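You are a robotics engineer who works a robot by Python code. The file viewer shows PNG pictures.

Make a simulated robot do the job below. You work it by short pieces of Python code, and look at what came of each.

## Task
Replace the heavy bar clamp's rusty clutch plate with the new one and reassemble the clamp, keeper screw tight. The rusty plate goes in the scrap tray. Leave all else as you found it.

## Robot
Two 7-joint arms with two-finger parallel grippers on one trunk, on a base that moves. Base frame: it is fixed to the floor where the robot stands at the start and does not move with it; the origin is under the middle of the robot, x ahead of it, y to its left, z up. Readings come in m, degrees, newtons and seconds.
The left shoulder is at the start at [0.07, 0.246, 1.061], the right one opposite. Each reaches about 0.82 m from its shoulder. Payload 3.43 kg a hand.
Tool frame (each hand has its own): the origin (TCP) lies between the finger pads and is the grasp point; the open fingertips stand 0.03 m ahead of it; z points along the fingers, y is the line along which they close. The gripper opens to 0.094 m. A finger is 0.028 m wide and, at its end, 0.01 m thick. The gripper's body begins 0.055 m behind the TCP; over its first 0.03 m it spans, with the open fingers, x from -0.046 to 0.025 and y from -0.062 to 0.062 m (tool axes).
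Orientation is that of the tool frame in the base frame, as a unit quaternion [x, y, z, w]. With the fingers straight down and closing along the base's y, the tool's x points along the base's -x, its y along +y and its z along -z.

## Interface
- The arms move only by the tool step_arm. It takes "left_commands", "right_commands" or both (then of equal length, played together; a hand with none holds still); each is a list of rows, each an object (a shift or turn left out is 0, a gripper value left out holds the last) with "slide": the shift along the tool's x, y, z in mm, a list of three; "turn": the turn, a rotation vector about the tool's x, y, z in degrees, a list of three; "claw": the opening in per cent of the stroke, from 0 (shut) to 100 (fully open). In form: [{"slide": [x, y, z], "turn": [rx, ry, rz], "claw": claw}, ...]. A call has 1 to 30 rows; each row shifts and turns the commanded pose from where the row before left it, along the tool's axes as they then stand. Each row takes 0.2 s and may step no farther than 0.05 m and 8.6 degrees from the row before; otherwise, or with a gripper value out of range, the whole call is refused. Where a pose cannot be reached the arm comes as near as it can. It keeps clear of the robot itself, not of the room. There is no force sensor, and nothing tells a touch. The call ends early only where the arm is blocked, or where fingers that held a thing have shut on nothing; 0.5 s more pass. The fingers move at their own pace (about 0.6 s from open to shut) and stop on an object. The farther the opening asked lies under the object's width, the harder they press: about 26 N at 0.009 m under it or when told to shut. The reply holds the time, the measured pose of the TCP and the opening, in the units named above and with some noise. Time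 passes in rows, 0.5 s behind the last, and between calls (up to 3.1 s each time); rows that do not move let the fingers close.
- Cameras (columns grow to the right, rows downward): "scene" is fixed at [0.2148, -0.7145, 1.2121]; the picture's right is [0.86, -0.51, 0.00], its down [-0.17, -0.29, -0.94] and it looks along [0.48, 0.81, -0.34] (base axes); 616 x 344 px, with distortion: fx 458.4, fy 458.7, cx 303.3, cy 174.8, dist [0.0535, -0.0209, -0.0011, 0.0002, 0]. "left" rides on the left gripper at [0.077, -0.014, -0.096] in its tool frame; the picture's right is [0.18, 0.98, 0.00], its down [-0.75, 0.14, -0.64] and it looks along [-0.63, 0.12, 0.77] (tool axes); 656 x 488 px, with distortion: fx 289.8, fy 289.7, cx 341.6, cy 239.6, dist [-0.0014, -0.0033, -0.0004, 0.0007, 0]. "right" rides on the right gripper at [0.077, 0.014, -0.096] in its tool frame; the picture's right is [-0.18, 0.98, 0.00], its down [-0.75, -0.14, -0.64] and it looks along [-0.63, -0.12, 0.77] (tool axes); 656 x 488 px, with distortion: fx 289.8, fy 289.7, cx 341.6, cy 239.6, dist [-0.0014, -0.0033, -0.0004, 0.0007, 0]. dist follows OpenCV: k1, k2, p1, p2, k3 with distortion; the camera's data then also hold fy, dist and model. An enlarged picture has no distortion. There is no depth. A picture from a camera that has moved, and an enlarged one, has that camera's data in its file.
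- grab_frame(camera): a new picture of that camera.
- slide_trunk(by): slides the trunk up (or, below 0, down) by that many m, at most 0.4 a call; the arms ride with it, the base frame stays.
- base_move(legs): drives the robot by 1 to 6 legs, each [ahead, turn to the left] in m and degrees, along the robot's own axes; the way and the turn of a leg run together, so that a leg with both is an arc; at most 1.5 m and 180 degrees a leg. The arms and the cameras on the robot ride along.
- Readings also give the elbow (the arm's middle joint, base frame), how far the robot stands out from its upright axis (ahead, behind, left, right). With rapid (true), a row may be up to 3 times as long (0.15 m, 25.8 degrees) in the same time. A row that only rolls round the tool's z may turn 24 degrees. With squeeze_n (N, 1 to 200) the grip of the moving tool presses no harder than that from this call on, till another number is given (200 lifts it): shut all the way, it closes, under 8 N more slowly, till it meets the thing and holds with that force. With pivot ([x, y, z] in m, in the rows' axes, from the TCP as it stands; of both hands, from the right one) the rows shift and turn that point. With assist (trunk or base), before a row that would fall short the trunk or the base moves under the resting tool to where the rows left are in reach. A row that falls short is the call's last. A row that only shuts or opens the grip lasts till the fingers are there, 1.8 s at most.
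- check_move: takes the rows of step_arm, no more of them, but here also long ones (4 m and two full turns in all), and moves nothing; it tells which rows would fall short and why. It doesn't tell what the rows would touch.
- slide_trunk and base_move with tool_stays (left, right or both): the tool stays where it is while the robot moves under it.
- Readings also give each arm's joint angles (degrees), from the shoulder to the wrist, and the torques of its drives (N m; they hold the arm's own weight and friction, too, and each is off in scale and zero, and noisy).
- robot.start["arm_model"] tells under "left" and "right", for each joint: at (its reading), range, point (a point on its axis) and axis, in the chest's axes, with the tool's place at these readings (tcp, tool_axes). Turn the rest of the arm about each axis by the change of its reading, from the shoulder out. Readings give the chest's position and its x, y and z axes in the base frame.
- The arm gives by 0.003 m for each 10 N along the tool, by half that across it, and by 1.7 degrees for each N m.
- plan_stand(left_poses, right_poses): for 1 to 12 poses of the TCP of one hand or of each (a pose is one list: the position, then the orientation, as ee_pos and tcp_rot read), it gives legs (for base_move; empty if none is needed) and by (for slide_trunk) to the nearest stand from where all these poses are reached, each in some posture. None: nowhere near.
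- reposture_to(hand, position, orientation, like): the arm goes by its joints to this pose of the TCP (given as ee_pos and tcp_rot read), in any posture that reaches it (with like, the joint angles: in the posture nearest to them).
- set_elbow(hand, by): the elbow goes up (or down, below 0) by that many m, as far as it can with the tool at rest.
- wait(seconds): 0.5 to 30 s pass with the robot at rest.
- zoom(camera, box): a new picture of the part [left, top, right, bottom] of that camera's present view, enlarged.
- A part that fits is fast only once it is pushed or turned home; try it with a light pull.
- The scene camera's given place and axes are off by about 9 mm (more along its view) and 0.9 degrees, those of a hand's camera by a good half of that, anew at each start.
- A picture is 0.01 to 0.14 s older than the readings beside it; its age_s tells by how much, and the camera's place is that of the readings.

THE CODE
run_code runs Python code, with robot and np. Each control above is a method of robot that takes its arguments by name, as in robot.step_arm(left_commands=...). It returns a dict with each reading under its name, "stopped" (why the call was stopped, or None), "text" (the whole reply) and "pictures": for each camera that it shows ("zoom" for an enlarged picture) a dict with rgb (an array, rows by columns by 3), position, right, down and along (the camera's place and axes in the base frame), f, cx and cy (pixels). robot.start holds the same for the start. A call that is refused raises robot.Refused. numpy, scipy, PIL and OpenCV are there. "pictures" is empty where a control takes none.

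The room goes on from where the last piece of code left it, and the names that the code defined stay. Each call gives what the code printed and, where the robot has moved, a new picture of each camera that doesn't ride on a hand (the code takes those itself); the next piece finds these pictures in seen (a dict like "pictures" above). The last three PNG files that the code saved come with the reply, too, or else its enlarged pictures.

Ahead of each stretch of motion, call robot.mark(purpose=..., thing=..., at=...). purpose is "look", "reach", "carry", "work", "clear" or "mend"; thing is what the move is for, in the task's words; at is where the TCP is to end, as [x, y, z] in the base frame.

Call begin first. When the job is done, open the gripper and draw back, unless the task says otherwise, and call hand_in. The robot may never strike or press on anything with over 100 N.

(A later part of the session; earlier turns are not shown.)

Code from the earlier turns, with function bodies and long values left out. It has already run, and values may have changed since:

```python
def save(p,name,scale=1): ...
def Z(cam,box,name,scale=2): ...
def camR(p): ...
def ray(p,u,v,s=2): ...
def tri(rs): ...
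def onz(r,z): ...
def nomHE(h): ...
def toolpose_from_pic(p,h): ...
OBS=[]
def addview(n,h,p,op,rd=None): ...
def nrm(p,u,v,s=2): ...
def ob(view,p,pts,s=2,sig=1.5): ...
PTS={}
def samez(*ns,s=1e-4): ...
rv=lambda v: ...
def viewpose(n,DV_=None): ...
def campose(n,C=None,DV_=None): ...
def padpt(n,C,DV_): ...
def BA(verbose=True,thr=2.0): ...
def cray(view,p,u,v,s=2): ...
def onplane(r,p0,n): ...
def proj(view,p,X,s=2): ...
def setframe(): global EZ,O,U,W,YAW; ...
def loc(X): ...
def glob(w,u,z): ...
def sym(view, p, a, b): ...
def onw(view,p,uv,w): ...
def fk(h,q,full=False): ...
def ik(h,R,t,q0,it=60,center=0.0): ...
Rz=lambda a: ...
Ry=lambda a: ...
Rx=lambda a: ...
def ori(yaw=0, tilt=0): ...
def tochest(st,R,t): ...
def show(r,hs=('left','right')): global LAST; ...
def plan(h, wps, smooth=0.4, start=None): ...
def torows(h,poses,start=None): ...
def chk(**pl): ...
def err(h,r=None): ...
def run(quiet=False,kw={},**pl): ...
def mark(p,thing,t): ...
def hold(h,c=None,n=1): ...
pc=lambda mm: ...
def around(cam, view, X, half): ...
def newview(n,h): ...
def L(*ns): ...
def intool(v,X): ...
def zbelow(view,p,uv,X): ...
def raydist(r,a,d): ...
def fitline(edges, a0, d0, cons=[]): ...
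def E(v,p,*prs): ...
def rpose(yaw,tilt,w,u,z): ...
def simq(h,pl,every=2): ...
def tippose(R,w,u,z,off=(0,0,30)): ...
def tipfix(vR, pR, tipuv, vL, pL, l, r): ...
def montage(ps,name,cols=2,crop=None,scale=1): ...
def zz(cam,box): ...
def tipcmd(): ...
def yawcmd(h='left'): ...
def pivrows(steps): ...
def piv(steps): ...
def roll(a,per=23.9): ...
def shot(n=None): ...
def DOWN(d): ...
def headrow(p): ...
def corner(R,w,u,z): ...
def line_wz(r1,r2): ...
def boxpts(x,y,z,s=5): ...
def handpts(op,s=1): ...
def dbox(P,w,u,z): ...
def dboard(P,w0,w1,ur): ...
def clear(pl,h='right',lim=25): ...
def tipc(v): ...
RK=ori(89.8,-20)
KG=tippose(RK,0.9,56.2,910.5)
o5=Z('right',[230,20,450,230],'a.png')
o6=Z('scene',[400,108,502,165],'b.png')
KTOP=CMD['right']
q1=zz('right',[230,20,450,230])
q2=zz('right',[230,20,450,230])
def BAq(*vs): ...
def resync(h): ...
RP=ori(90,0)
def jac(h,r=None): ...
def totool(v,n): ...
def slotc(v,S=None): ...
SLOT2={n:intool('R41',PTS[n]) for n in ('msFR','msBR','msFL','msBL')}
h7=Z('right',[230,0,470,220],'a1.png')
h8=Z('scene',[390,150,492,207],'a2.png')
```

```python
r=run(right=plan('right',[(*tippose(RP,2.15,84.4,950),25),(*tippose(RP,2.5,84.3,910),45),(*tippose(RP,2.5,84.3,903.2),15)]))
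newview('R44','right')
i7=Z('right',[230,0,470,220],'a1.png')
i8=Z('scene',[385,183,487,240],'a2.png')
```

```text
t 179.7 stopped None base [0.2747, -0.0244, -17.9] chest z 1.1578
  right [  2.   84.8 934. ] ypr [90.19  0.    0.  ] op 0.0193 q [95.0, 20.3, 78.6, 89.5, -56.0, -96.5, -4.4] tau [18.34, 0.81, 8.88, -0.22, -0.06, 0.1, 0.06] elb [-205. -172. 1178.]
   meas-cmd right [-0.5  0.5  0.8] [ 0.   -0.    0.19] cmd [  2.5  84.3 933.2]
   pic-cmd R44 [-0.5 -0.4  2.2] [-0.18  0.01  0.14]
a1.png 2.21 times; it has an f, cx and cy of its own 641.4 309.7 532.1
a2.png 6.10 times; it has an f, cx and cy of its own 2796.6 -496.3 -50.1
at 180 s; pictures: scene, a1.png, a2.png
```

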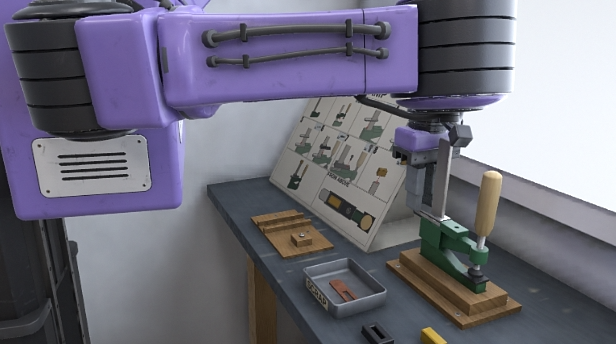

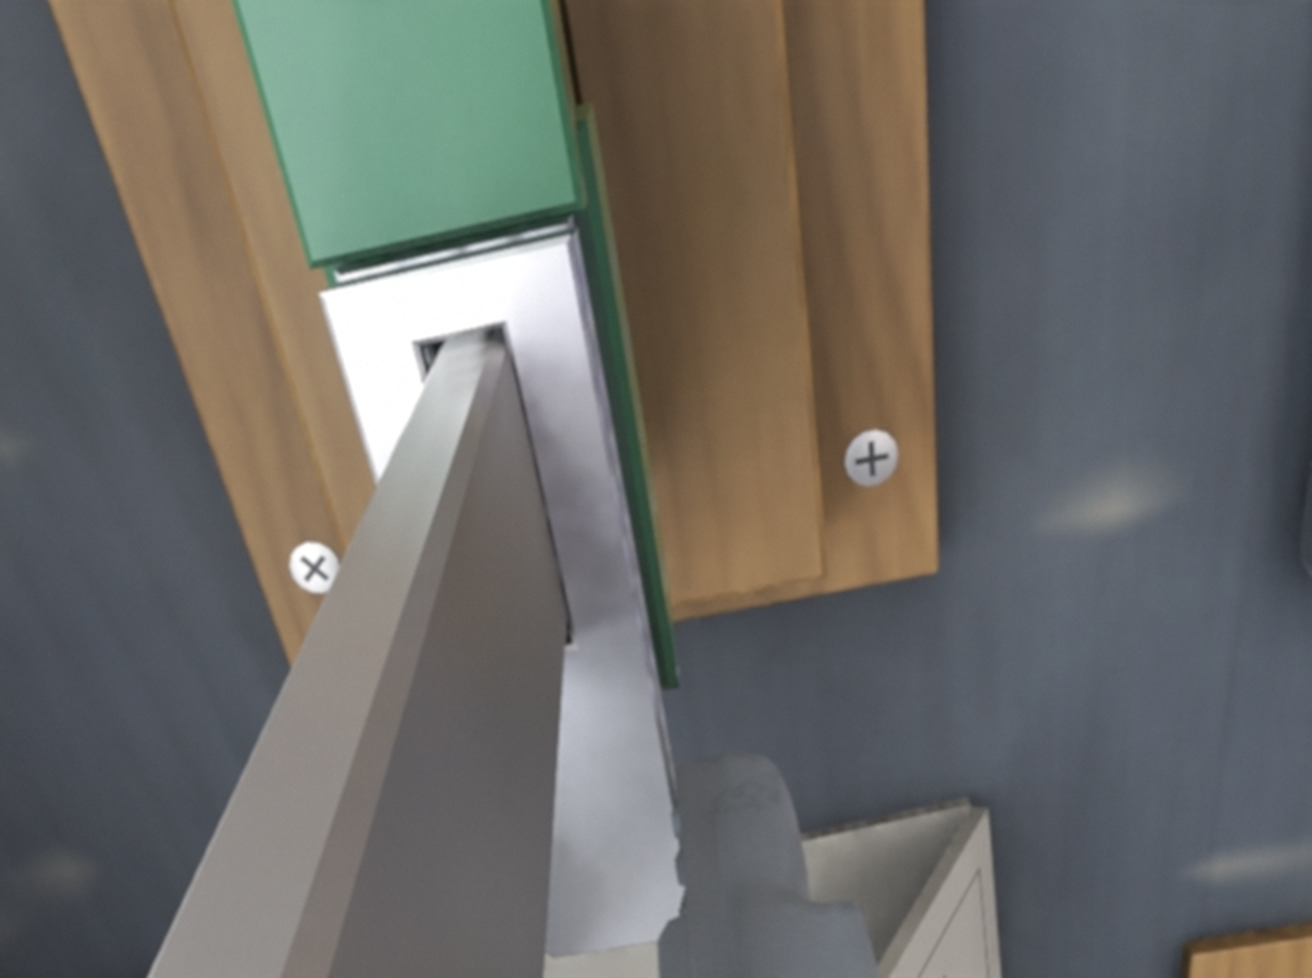

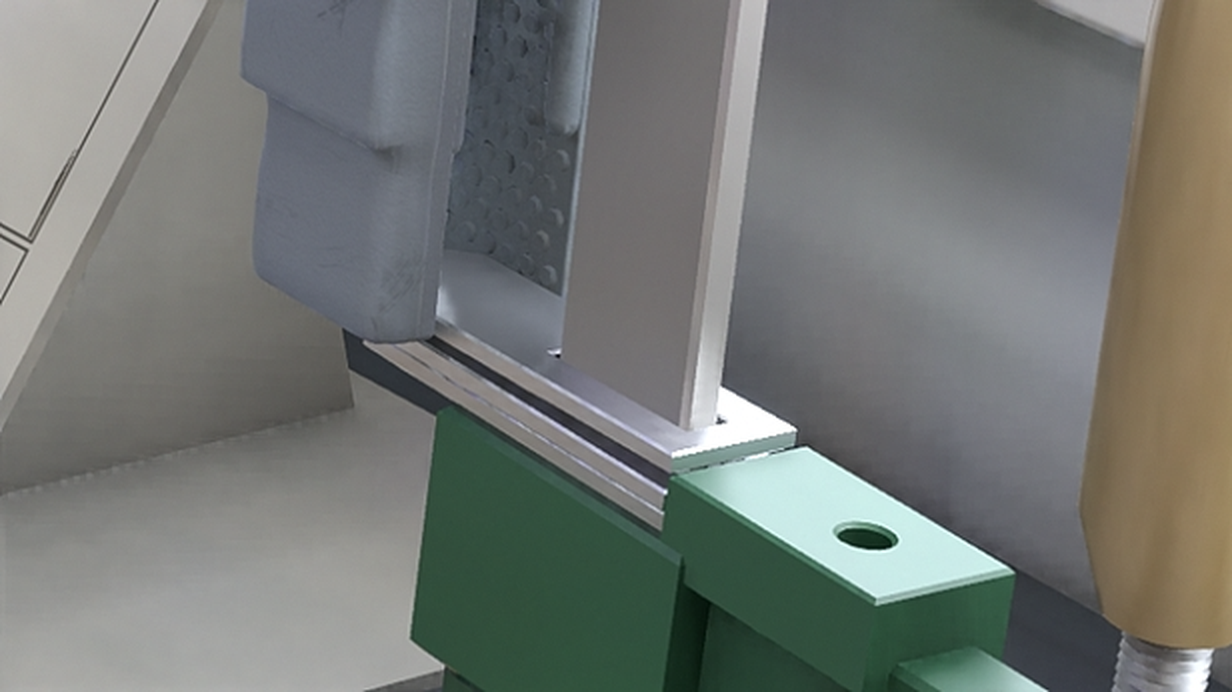

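```python
r=run(right=plan('right',[(*tippose(RP,2.4,84.3,902.1),8)]))
mark('clear','top clutch plate',tippose(RP,1.5,95,935)[1])
r=run(right=hold('right',pc(30),1))
j8=Z('scene',[385,183,487,240],'a2.png')
KPRE=(RK,glob(-169.0,-35.3,833.5)+EZ*0.045)
KP=(RK,glob(-169.0,-35.3,833.3))
wps=[(*tippose(RP,2.4,86,918),60),(*tippose(RP,1.5,95,935),90),(*tippose(RP,-85,106,938),160,pc(36)),(ori(89.8,-12),glob(-160,20,925),220),(*KPRE,160),(*KP,60)]
pl=plan('right',wps)
clear(pl); chk(right=pl)
save(q1,'a1.png',2); save(q2,'a3.png',2)
print(q1['f'],q1['cx'],q1['cy'],q2['f'],q2['cx'],q2['cy'])
```

```text
t 180.4 stopped None base [0.2747, -0.0244, -17.9] chest z 1.1579
  right [  3.1  83.  932.2] ypr [90.19  0.09  0.08] op 0.0194 q [94.9, 20.2, 78.6, 89.4, -56.1, -96.3, -4.5] tau [18.34, -0.2, 8.57, -0.7, 0.12, -0.03, 0.04] elb [-203. -170. 1174.]
   meas-cmd right [ 0.7 -1.3  0.1] [-0.09  0.08  0.19] cmd [  2.4  84.3 932.1]
t 180.9 stopped None base [0.2747, -0.0244, -17.9] chest z 1.1578
  right [  3.4  83.  931.9] ypr [90.19  0.09  0.08] op 0.0303 q [94.8, 20.2, 78.6, 89.3, -56.1, -96.3, -4.5] tau [18.21, -0.1, 8.98, -0.55, 0.04, 0.02, 0.01] elb [-203. -170. 1174.]
   meas-cmd right [ 1.  -1.3 -0.2] [-0.09  0.08  0.19] cmd [  2.4  84.3 932.1]
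a2.png 6.10 times; it has an f, cx and cy of its own 2796.6 -496.3 -50.1
clearance {('bar', 'tips'): (19.9, 0), ('jaw', 'tips'): (10.1, 0), ('bar', 'fing'): (19.9, 0), ('bar', 'body'): (6.6, 0), ('bar', 'cam'): (8.4, 0), ('bar', 'flange'): (11.1, 0), ('table', 'tips'): (0.0, 15), ('tray', 'tips'): (21.8, 15), ('tray', 'fing'): (19.4, 15), ('table', 'fing'): (23.5, 15)}
16 rows: every row is in reach
672.5 332.1 511.0 672.5 332.1 511.0
at 181 s; pictures: scene, a2.png, a1.png, a3.png
```

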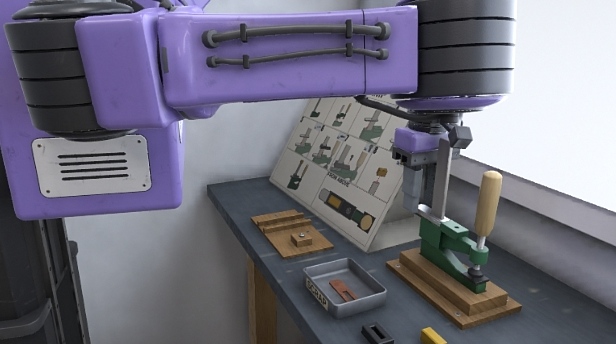

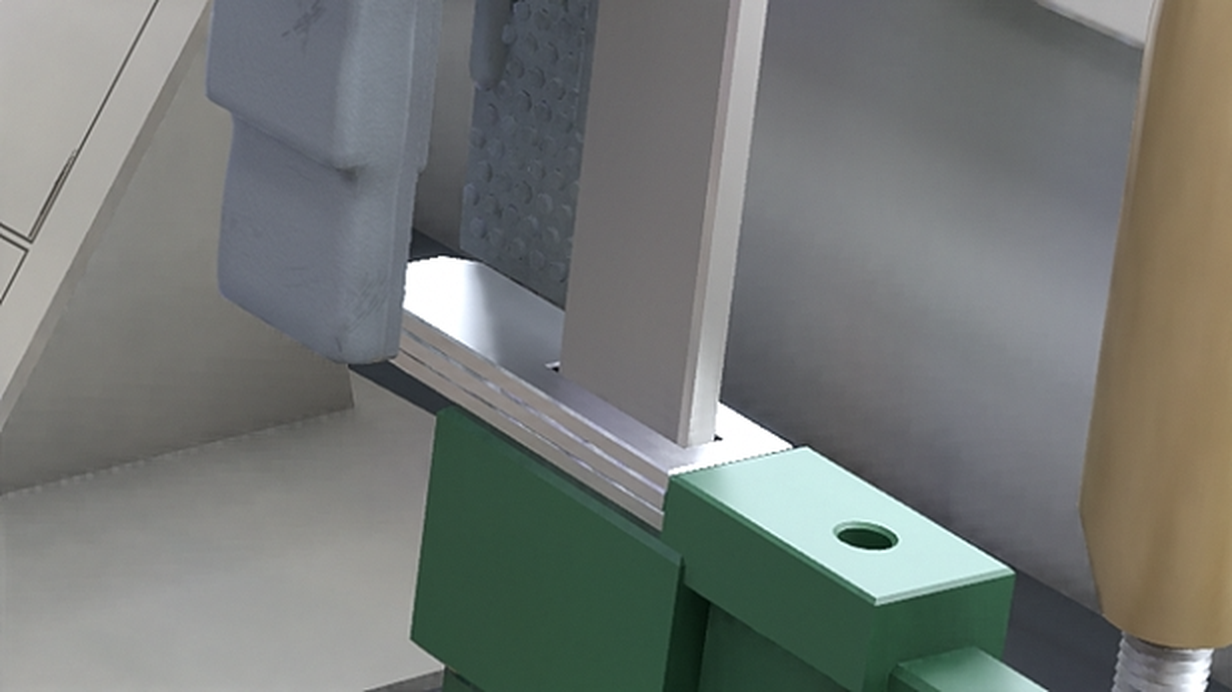

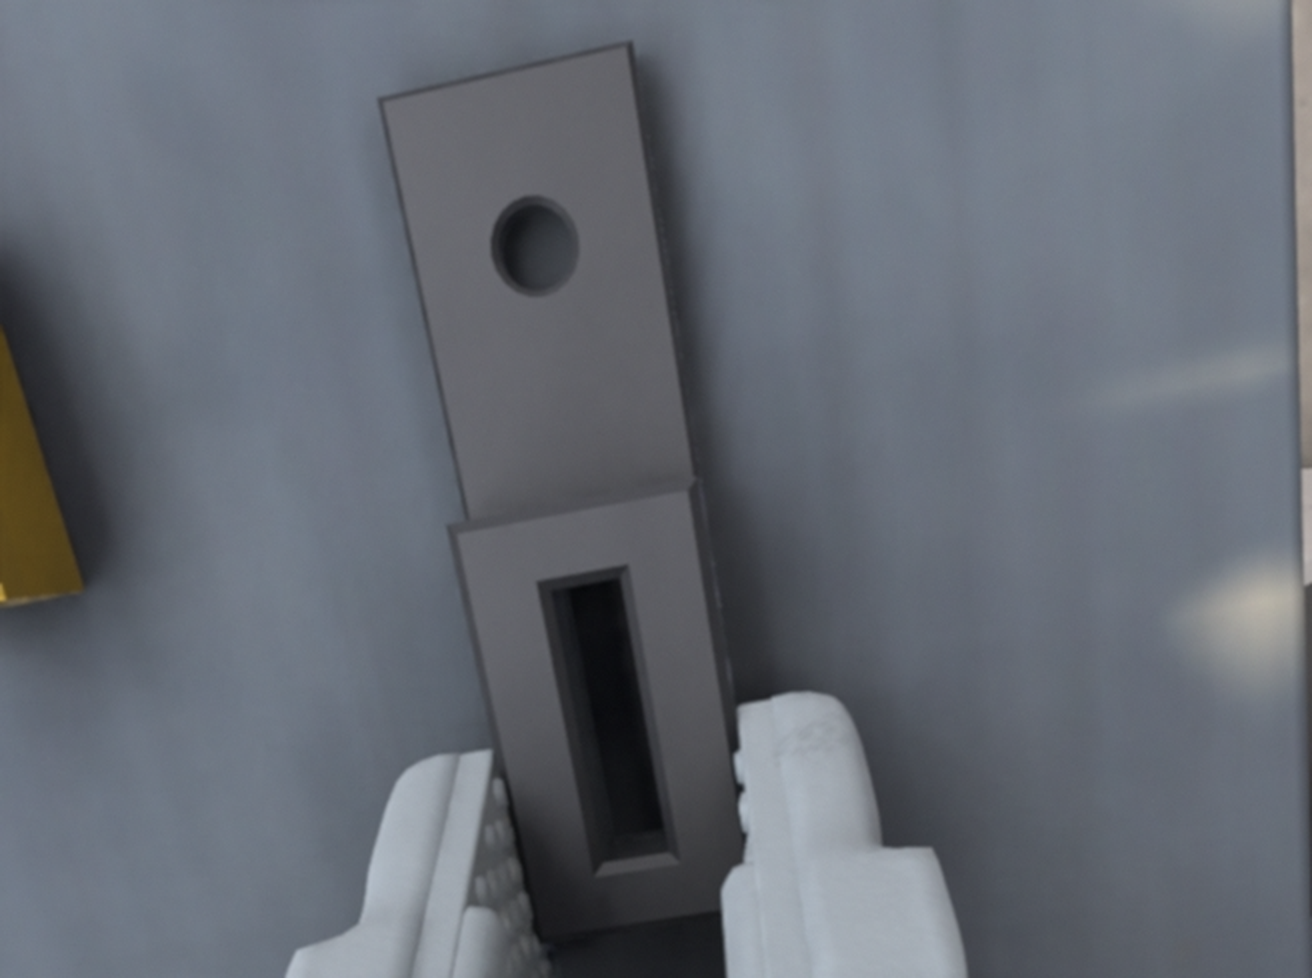

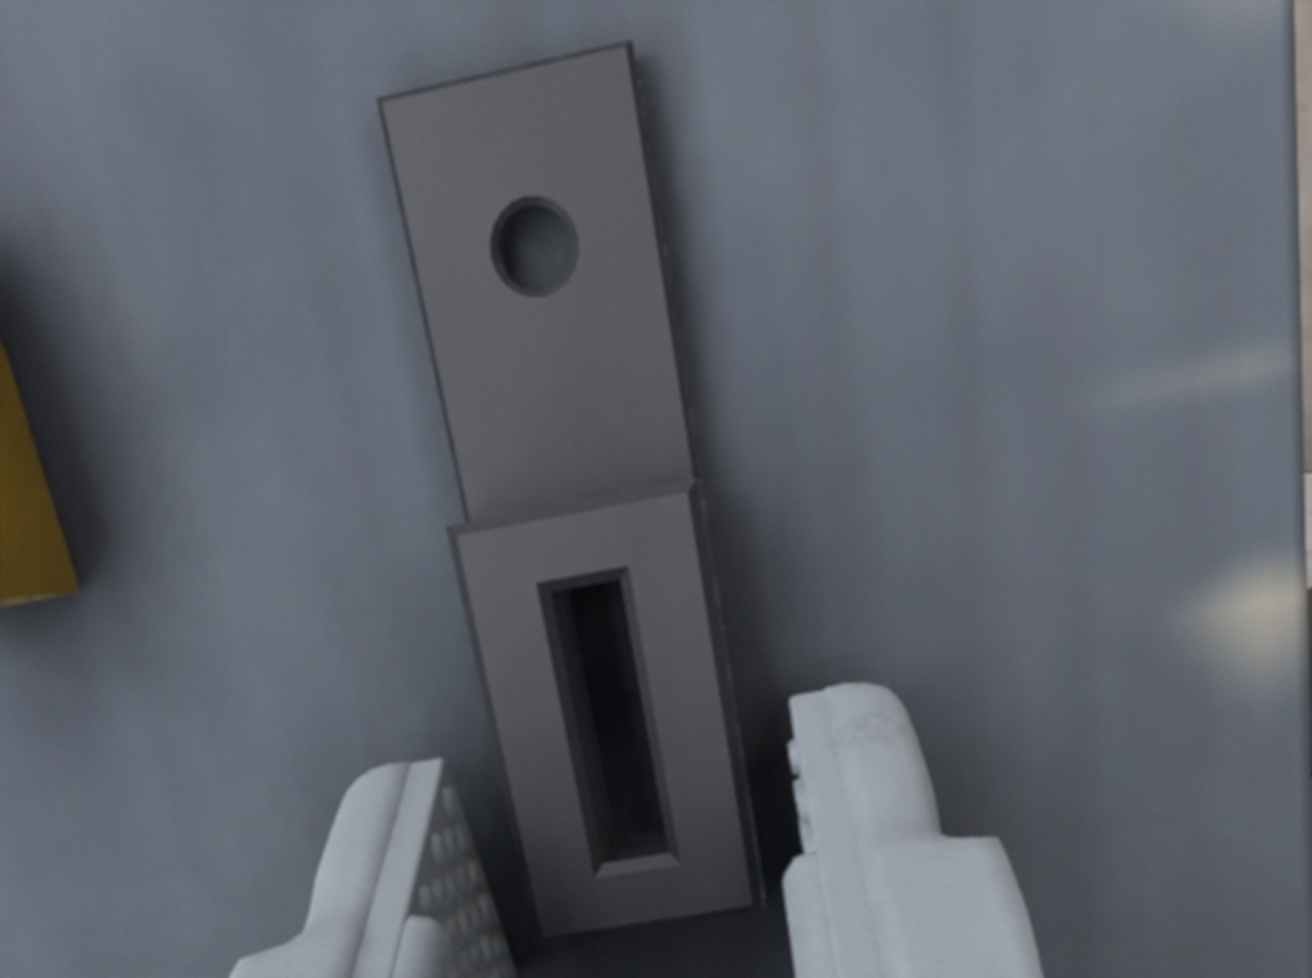

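```python
KP=(RK,glob(-169.0,-35.3,835.0))
wps=[(*tippose(RP,2.4,86,918),60),(*tippose(RP,1.5,95,935),90),(*tippose(RP,-85,106,938),160,pc(34)),(ori(89.8,-12),glob(-160,20,925),220),(*KPRE,160),(*KP,60)]
pl=plan('right',wps)
mark('reach','keeper',glob(-169,-35.3,834))
r=run(right=pl)
newview('R45','right')
k7=Z('right',[230,20,450,230],'a1.png')
k8=Z('scene',[385,183,487,240],'a2.png')
```

```text
t 184.6 stopped None base [0.2747, -0.0244, -17.9] chest z 1.1558
  right [-168.7  -36.   836.4] ypr [89.74 19.89 -0.16] op 0.0333 q [97.2, 38.8, 56.7, 126.5, -76.8, -100.2, 19.7] tau [13.05, -0.46, 6.76, 1.36, -0.11, -0.15, 0.07] elb [-262. -251. 1170.]
   meas-cmd right [ 0.3 -0.7  1.4] [ 0.11 -0.15 -0.01] cmd [-169.   -35.3  835. ]
   pic-cmd R45 [ 0.5 -0.1  1.8] [-0.09 -0.09 -0.03]
a1.png 2.32 times; it has an f, cx and cy of its own 672.5 332.1 511.0
a2.png 6.10 times; it has an f, cx and cy of its own 2796.6 -496.3 -50.1
at 185 s; pictures: scene, a1.png, a2.png
```

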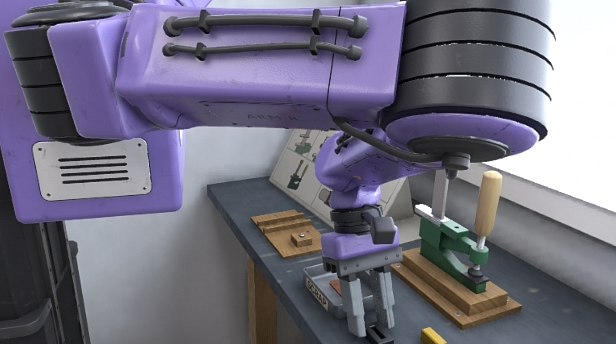

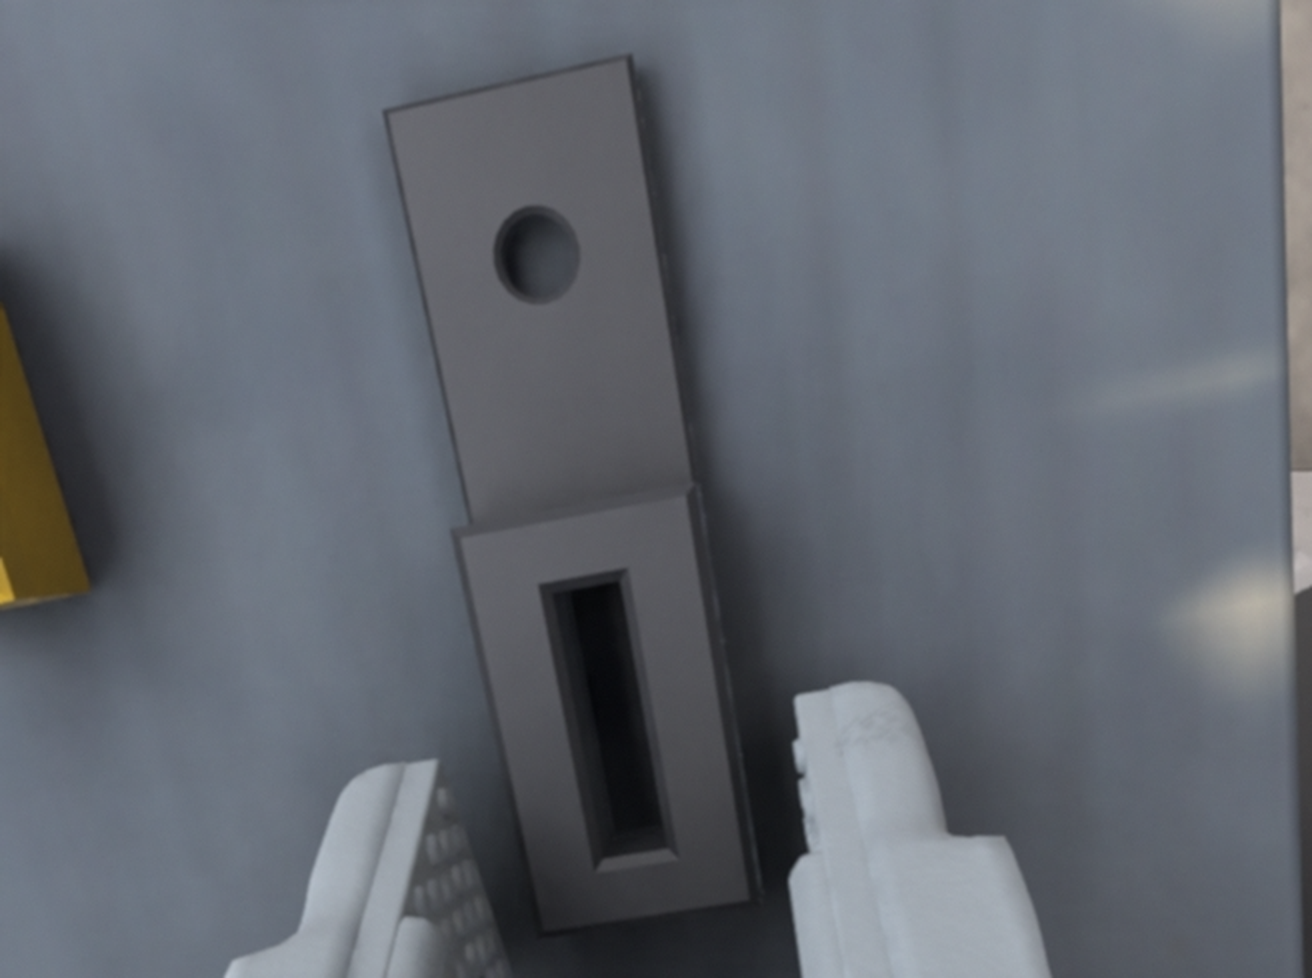

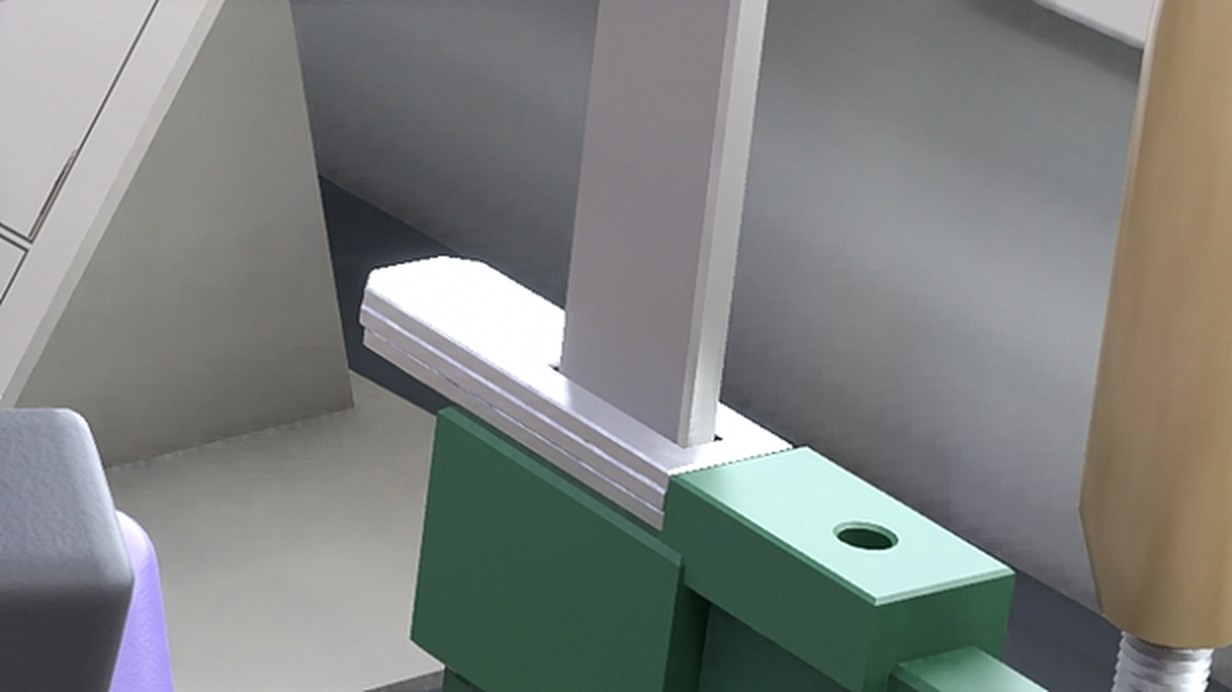

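```python
r=run(right=plan('right',[(RK,glob(-169.0,-35.0,832.8),12)]))
r=run(right=hold('right',0,1),kw=dict(squeeze_n=200))
newview('R46','right')
l7=Z('right',[230,20,450,230],'a1.png')
save(o5,'a2.png',2); save(o6,'a3.png',2)
print(KTOP, loc(KTOP[1]), loc(KG[1]), loc(KTOP[1]+KTOP[0][:,2]*0.03))
```

```text
t 185.4 stopped None base [0.2747, -0.0244, -17.9] chest z 1.1558
  right [-168.7  -36.   834.5] ypr [89.74 19.89 -0.16] op 0.0333 q [96.9, 38.6, 56.6, 126.4, -77.2, -100.0, 19.7] tau [13.03, -0.58, 6.52, 1.37, -0.08, -0.16, -0.03] elb [-261. -251. 1168.]
   meas-cmd right [ 0.3 -1.   1.7] [ 0.11 -0.15 -0.01] cmd [-169.   -35.   832.8]
t 185.9 stopped None base [0.2747, -0.0244, -17.9] chest z 1.1558
  right [-168.5  -36.   834.4] ypr [89.74 19.89 -0.16] op 0.0223 q [96.9, 38.6, 56.6, 126.3, -77.2, -100.0, 19.7] tau [13.62, -0.59, 6.72, 1.35, 0.01, -0.27, 0.05] elb [-261. -251. 1168.]
   meas-cmd right [ 0.5 -1.   1.6] [ 0.11 -0.15 -0.01] cmd [-169.   -35.   832.8]
   pic-cmd R46 [-0.1 -0.2  1.6] [-0.18 -0.12 -0.01]
a1.png 2.32 times; it has an f, cx and cy of its own 672.5 332.1 511.0
(array([[-0.1058, -0.9936, -0.0385],
       [-0.9337,  0.1126, -0.3398],
       [ 0.342 ,  0.    , -0.9397]]), array([ 0.7447, -0.2213,  1.0707])) [   0.9   66.5 1070.7] [  0.9  66.5 938.7] [   0.9   56.2 1042.5]
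at 186 s; pictures: scene, a1.png, a2.png, a3.png
```

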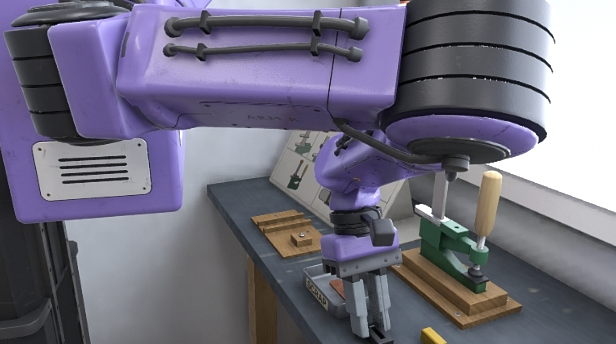

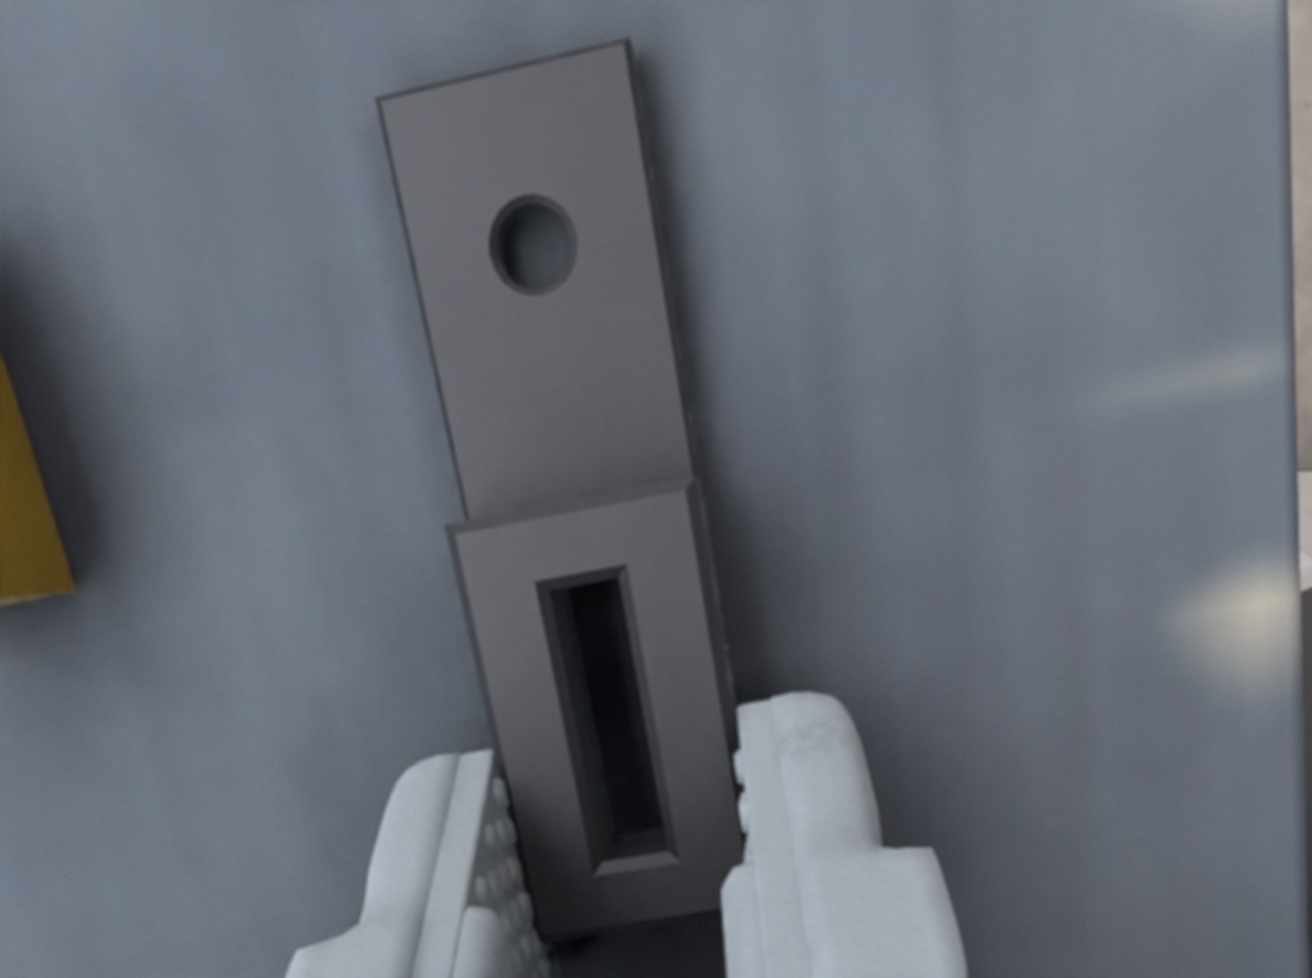

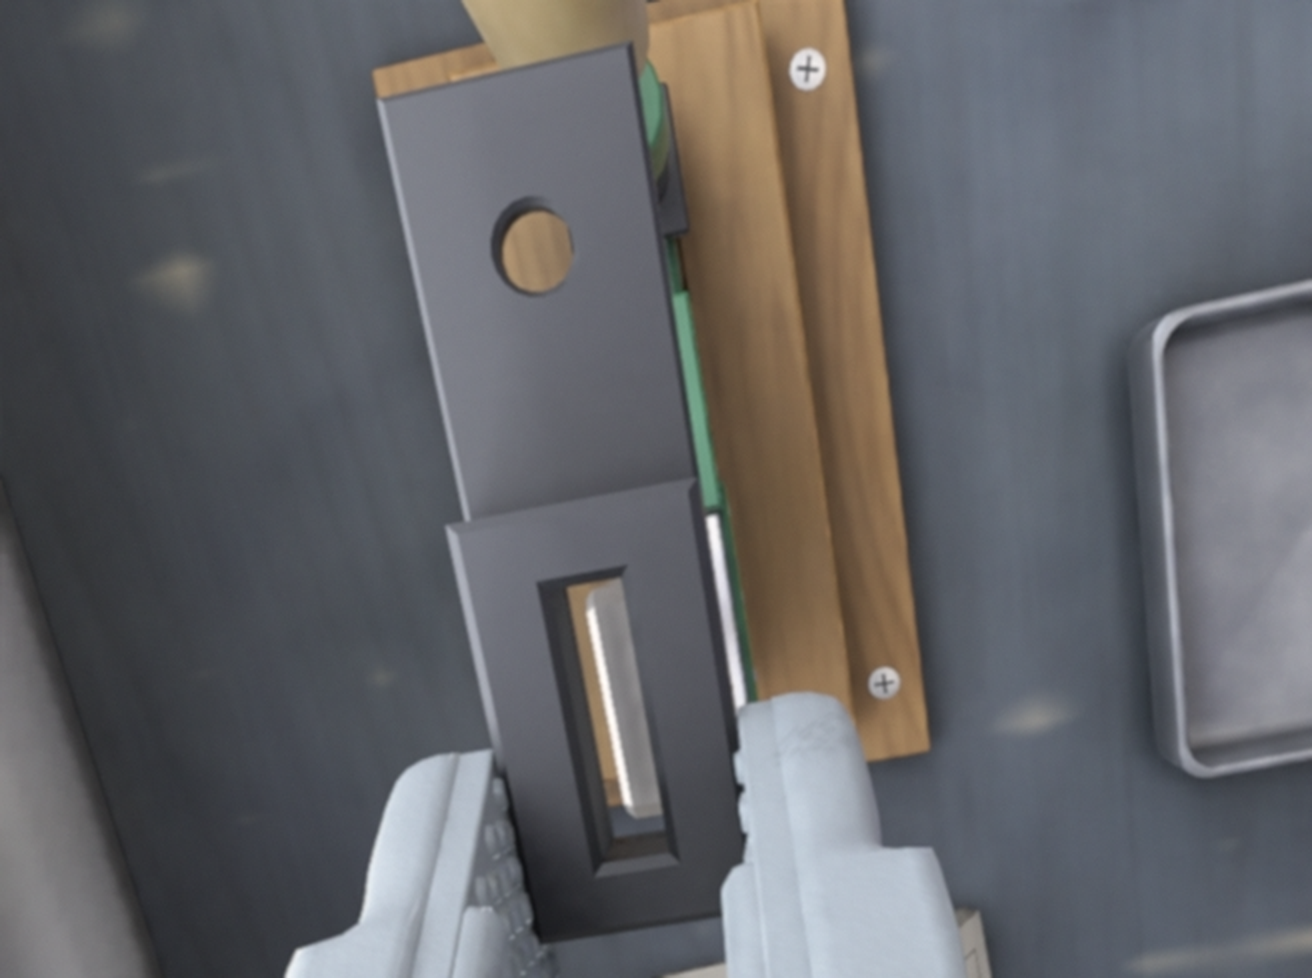

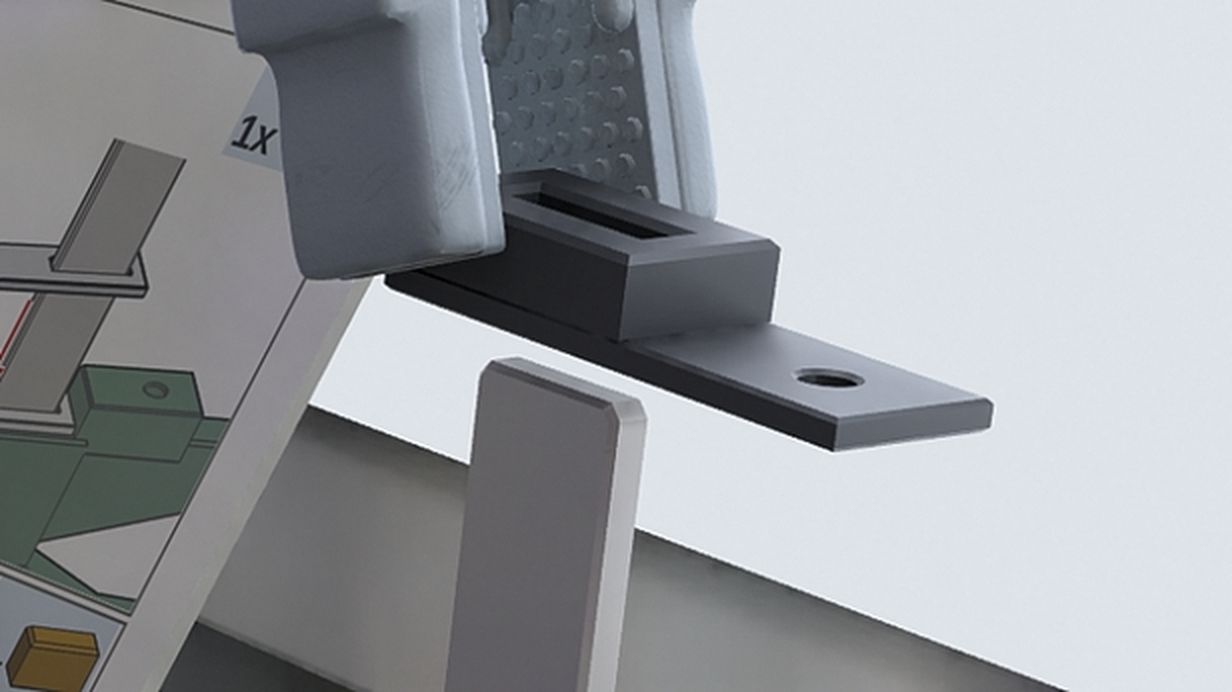

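```python
wps=[(RK,glob(-169,-35,860),70),(*tippose(RK,-125,5,965),200),(*tippose(RK,-50,52,1052),200),(*tippose(RK,-10,56,1048),100),(*tippose(RK,2.4,56.1,1040),40)]
pl=plan('right',wps); clear(pl); chk(right=pl)
mark('carry','keeper',tippose(RK,2.5,56,911)[1])
r=run(right=pl)
newview('R47','right')
m7=Z('right',[230,20,450,230],'a1.png')
m8=Z('scene',[400,108,502,165],'a2.png')
m9=Z('right',[300,125,385,220],'a3.png')
```

```text
clearance {('tray', 'tips'): (21.5, 0), ('table', 'tips'): (3.0, 0), ('tray', 'fing'): (20.2, 0), ('bar', 'tips'): (11.2, 13)}
15 rows: every row is in reach
t 189.3 stopped None base [0.2747, -0.0244, -17.9] chest z 1.1556
  right [   2.2   66.5 1070.1] ypr [89.74 19.89 -0.16] op 0.0223 q [117.1, 10.6, 72.5, 82.8, -31.3, -122.4, 6.6] tau [17.42, 1.86, 7.46, -3.77, -0.26, -0.19, -0.02] elb [-215. -122. 1280.]
   meas-cmd right [-0.2  0.2  1.9] [ 0.11 -0.15 -0.01] cmd [   2.4   66.4 1068.2]
   pic-cmd R47 [-0.1 -0.3  4.2] [-0.11 -0.05 -0.08]
a1.png 2.32 times; it has an f, cx and cy of its own 672.5 332.1 511.0
a2.png 6.10 times; it has an f, cx and cy of its own 2796.6 -586.3 405.2
a3.png 5.14 times; it has an f, cx and cy of its own 1490.3 323.2 589.5
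at 189 s; pictures: scene, a1.png, a2.png, a3.png
```

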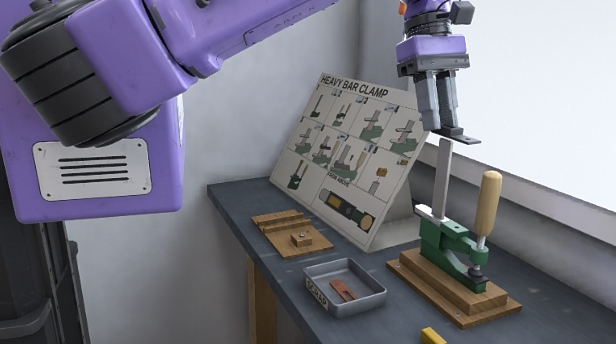

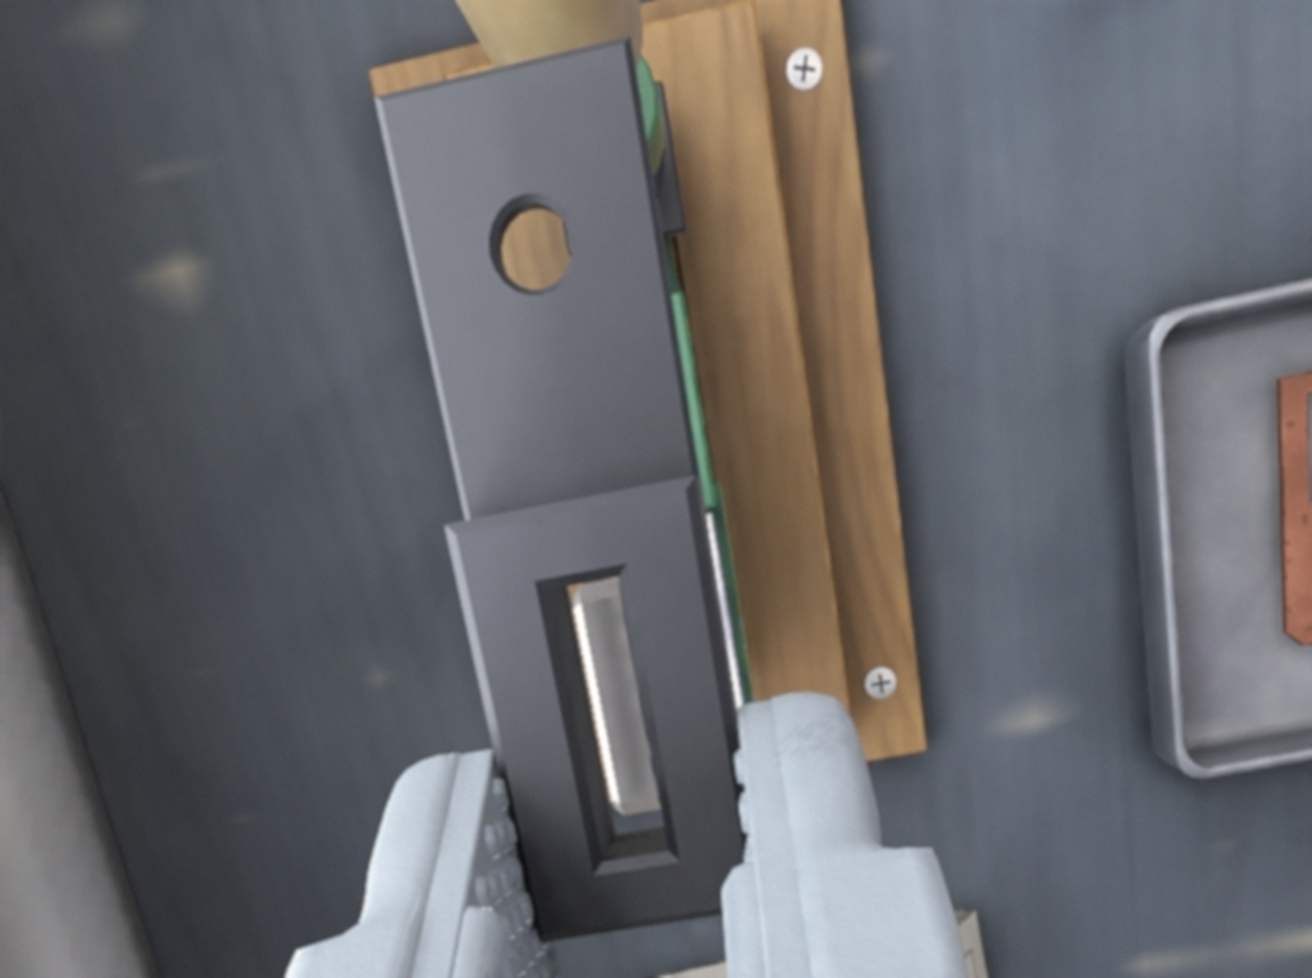

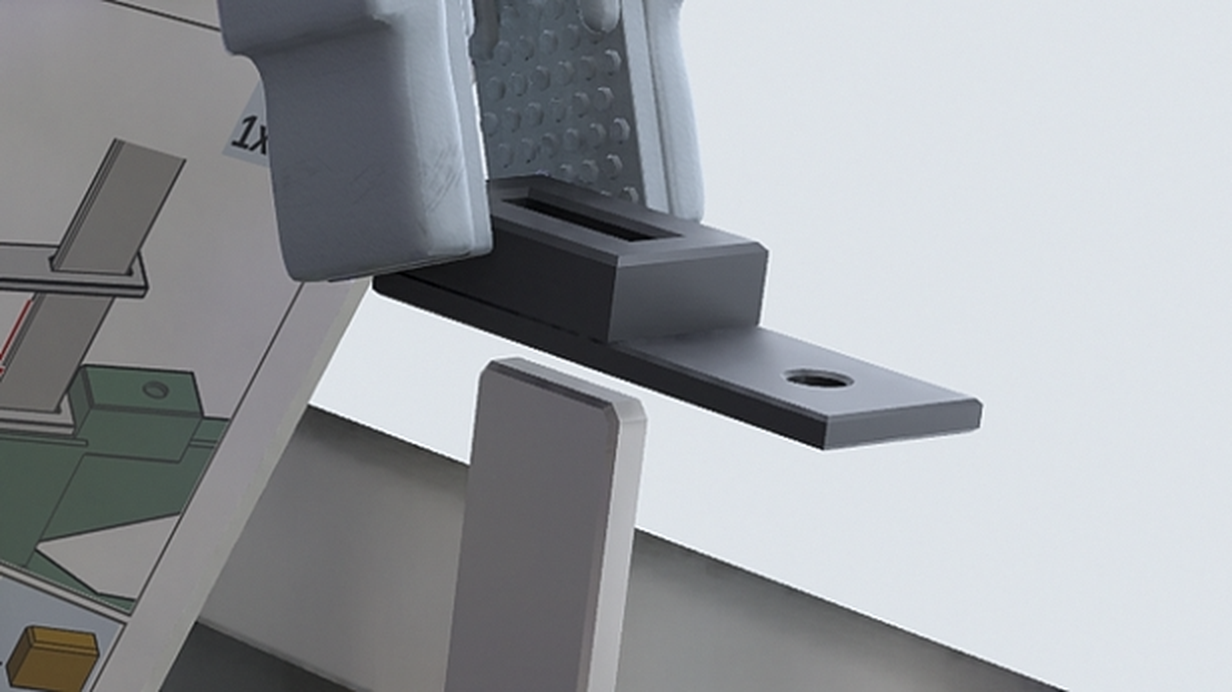

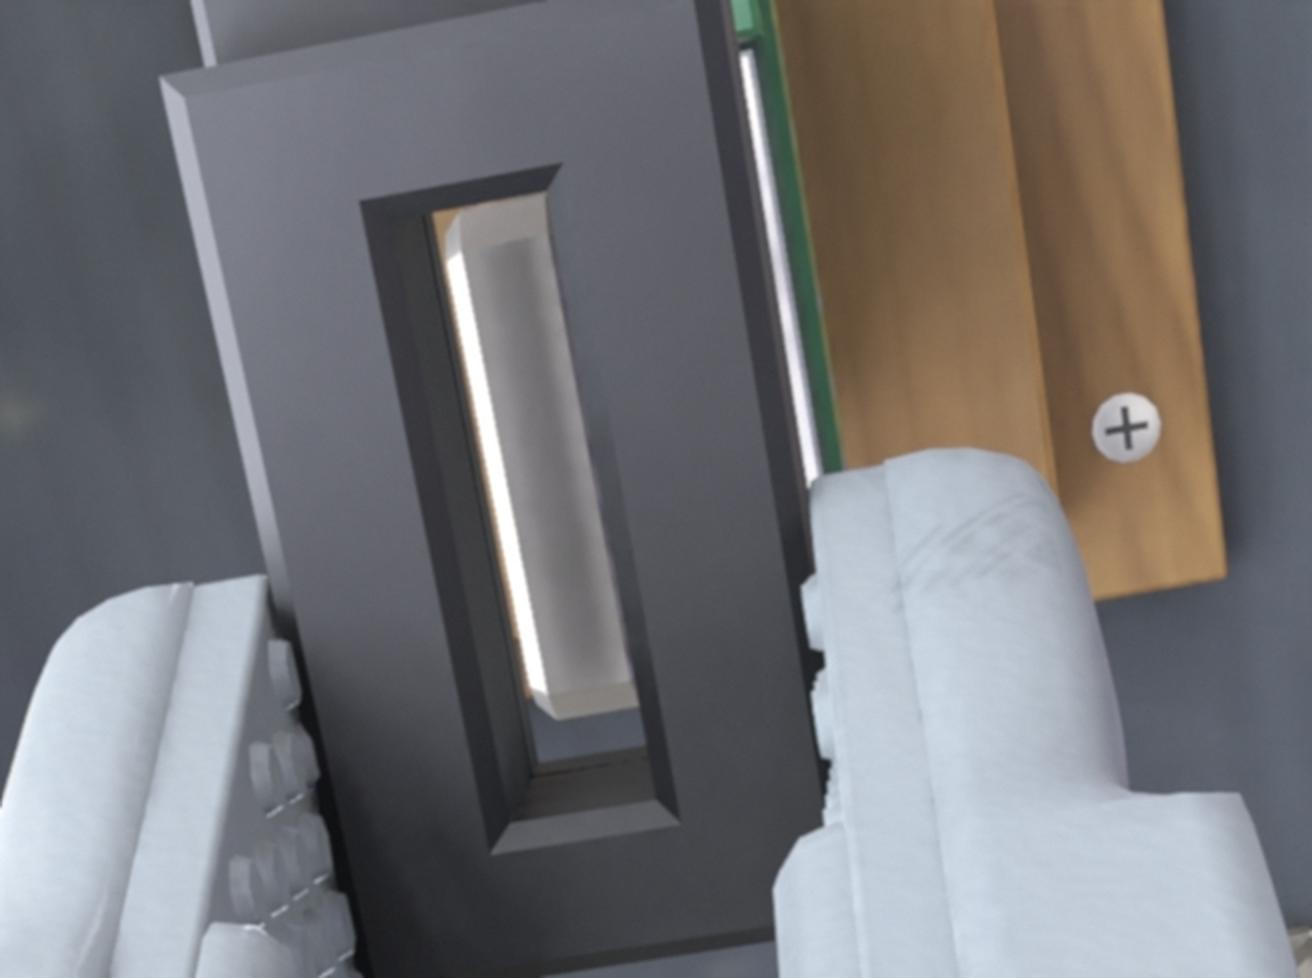

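```python
ob('R47',m9,{'btBR':(461,252,3),'btFR':(546,233,4),'btBL':(549,695,3),'btFL':(630,680,4),'ssL':(1127,428,3),'ksBR':(360,202,3),'ksFR':(563,162,3),'ksFL':(680,822,3),'ksBL':(491,854,3)})
ob('R47',m7,{'ssR':(804,68),'kh':(532,243),'kfFR':(625,43),'kfBR':(379,100),'kbFR':(684,491)})
n9=Z('scene',[425,118,485,152],'a2.png')
print(n9['f'])
```

```text
a2.png 10.20 times; it has an f, cx and cy of its own 4674.3 -1228.4 575.8
4674.3
at 189 s; pictures: a2.png
```

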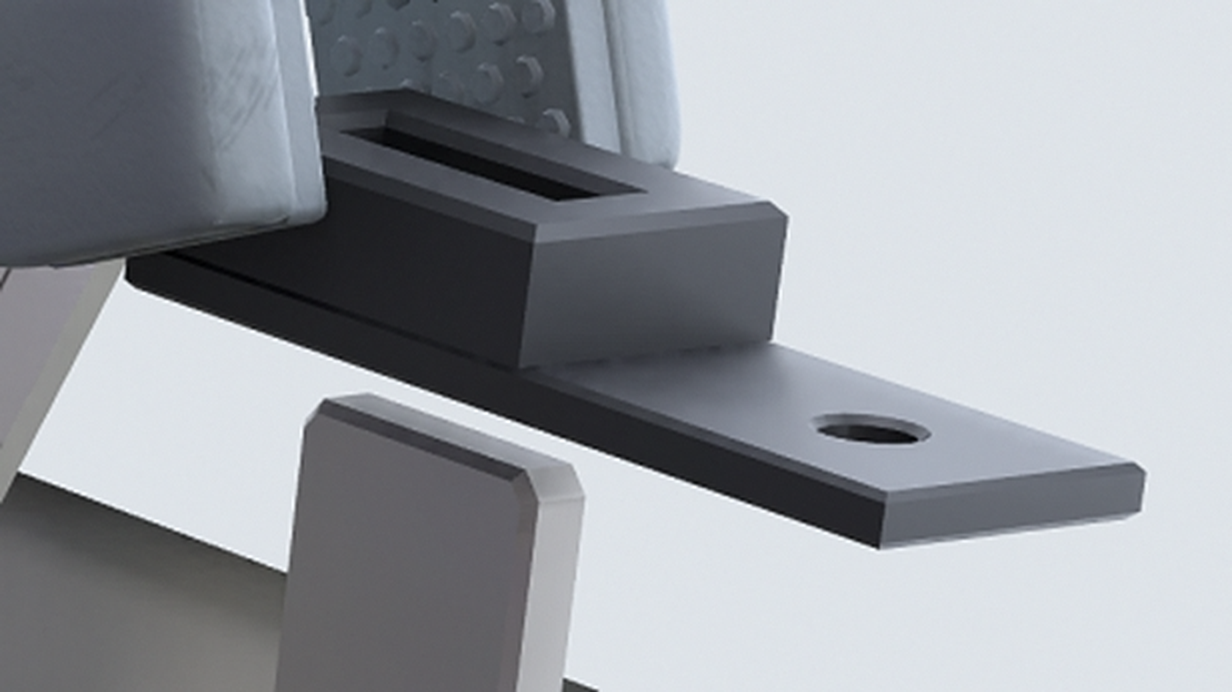

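```python
ob('S',n9,{'ksFR':(556,202,3),'ksBR':(650,191,3),'ksFL':(328,128,8),'ksBL':(388,111,8),'kh':(870,428,2.5),'kfFR':(886,492,2.5),'kfBR':(1136,463,2.5),'kbFR':(537,225,2.5)})
OBS[:]=[o for o in OBS if not (o[0]=='S' and o[1] in ('ksFL',))]
ob('S',n9,{'ksFL':(297,121,10)})
BAq('R47'); print(tipc('R47')); L('ksFR','ksBR','ksFL','ksBL','kh','kfFR','kfBR','kbFR','hole')
SLOT3={n:intool('R47',PTS[n]) for n in ('ksFR','ksBR','ksFL','ksBL')}
print(slotc('R47',SLOT3), np.mean([loc(PTS[n]) for n in ('btFR','btBR','btFL','btBL')],0))
print('hole now', loc(onz(cray('S',k8,866,536),0.9047)), 'boss corner', loc(onz(cray('S',k8,876,600),0.9047)))
```

```text
rms 39.638139169719565 cost 7106.219653476774
  big S ks [ 1.6 -2.7]
  big R1 bd4R [-2.1 -1.7]
  big R2 kfBR [-2.  -0.9]
  big R2 kbFR [-12.5   6.1]
  big S kfFR [ 3.8 -4.4]
  big S kfBR [ 3.3 -4.7]
  big S kbFR [ 14.4 -28. ]
  big R9 ssL [-0.9 -3.5]
  big L4 kbFR [3.3 0.9]
  big R47 ssL [-2.9 -2.1]
  big R47 ssR [-3.3 -2.7]
  big R47 kfFR [ 33.6 158.9]
  big R47 kfBR [113.8 138.4]
  big R47 kbFR [7.8 0.1]
  big S kfFR [-84.6 705.8]
  big S kfBR [-87.  695.5]
  big S kbFR [-57.9 655.3]
pad [-0.22  0.87 -0.14] [] +- [0.06 0.04 0.33] []
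R47 [-0.41  0.18 -1.78] [0.22 0.22 0.01]
[   1.7   56.2 1041.3]
ksFR [  -2.8   28.7 1050.7]
ksBR [   5.6   28.7 1050.8]
ksFL [  -2.6   56.3 1050.6]
ksBL [   5.8   56.2 1050.6]
kh [   1.2    0.6 1040.7]
kfFR [ -8.6 -13.9 910. ]
kfBR [ 14.1 -14.1 910. ]
kbFR [ -6.5  20.9 926.2]
hole [-151.9  218.   819.7]
[   1.5    42.47 1050.68] [   2.375   42.7   1030.2  ]
hole now [  2.8   0.3 904.7] boss corner [ -8.4 -13.8 904.7]
at 189 s; pictures: none, as the robot has not moved
```

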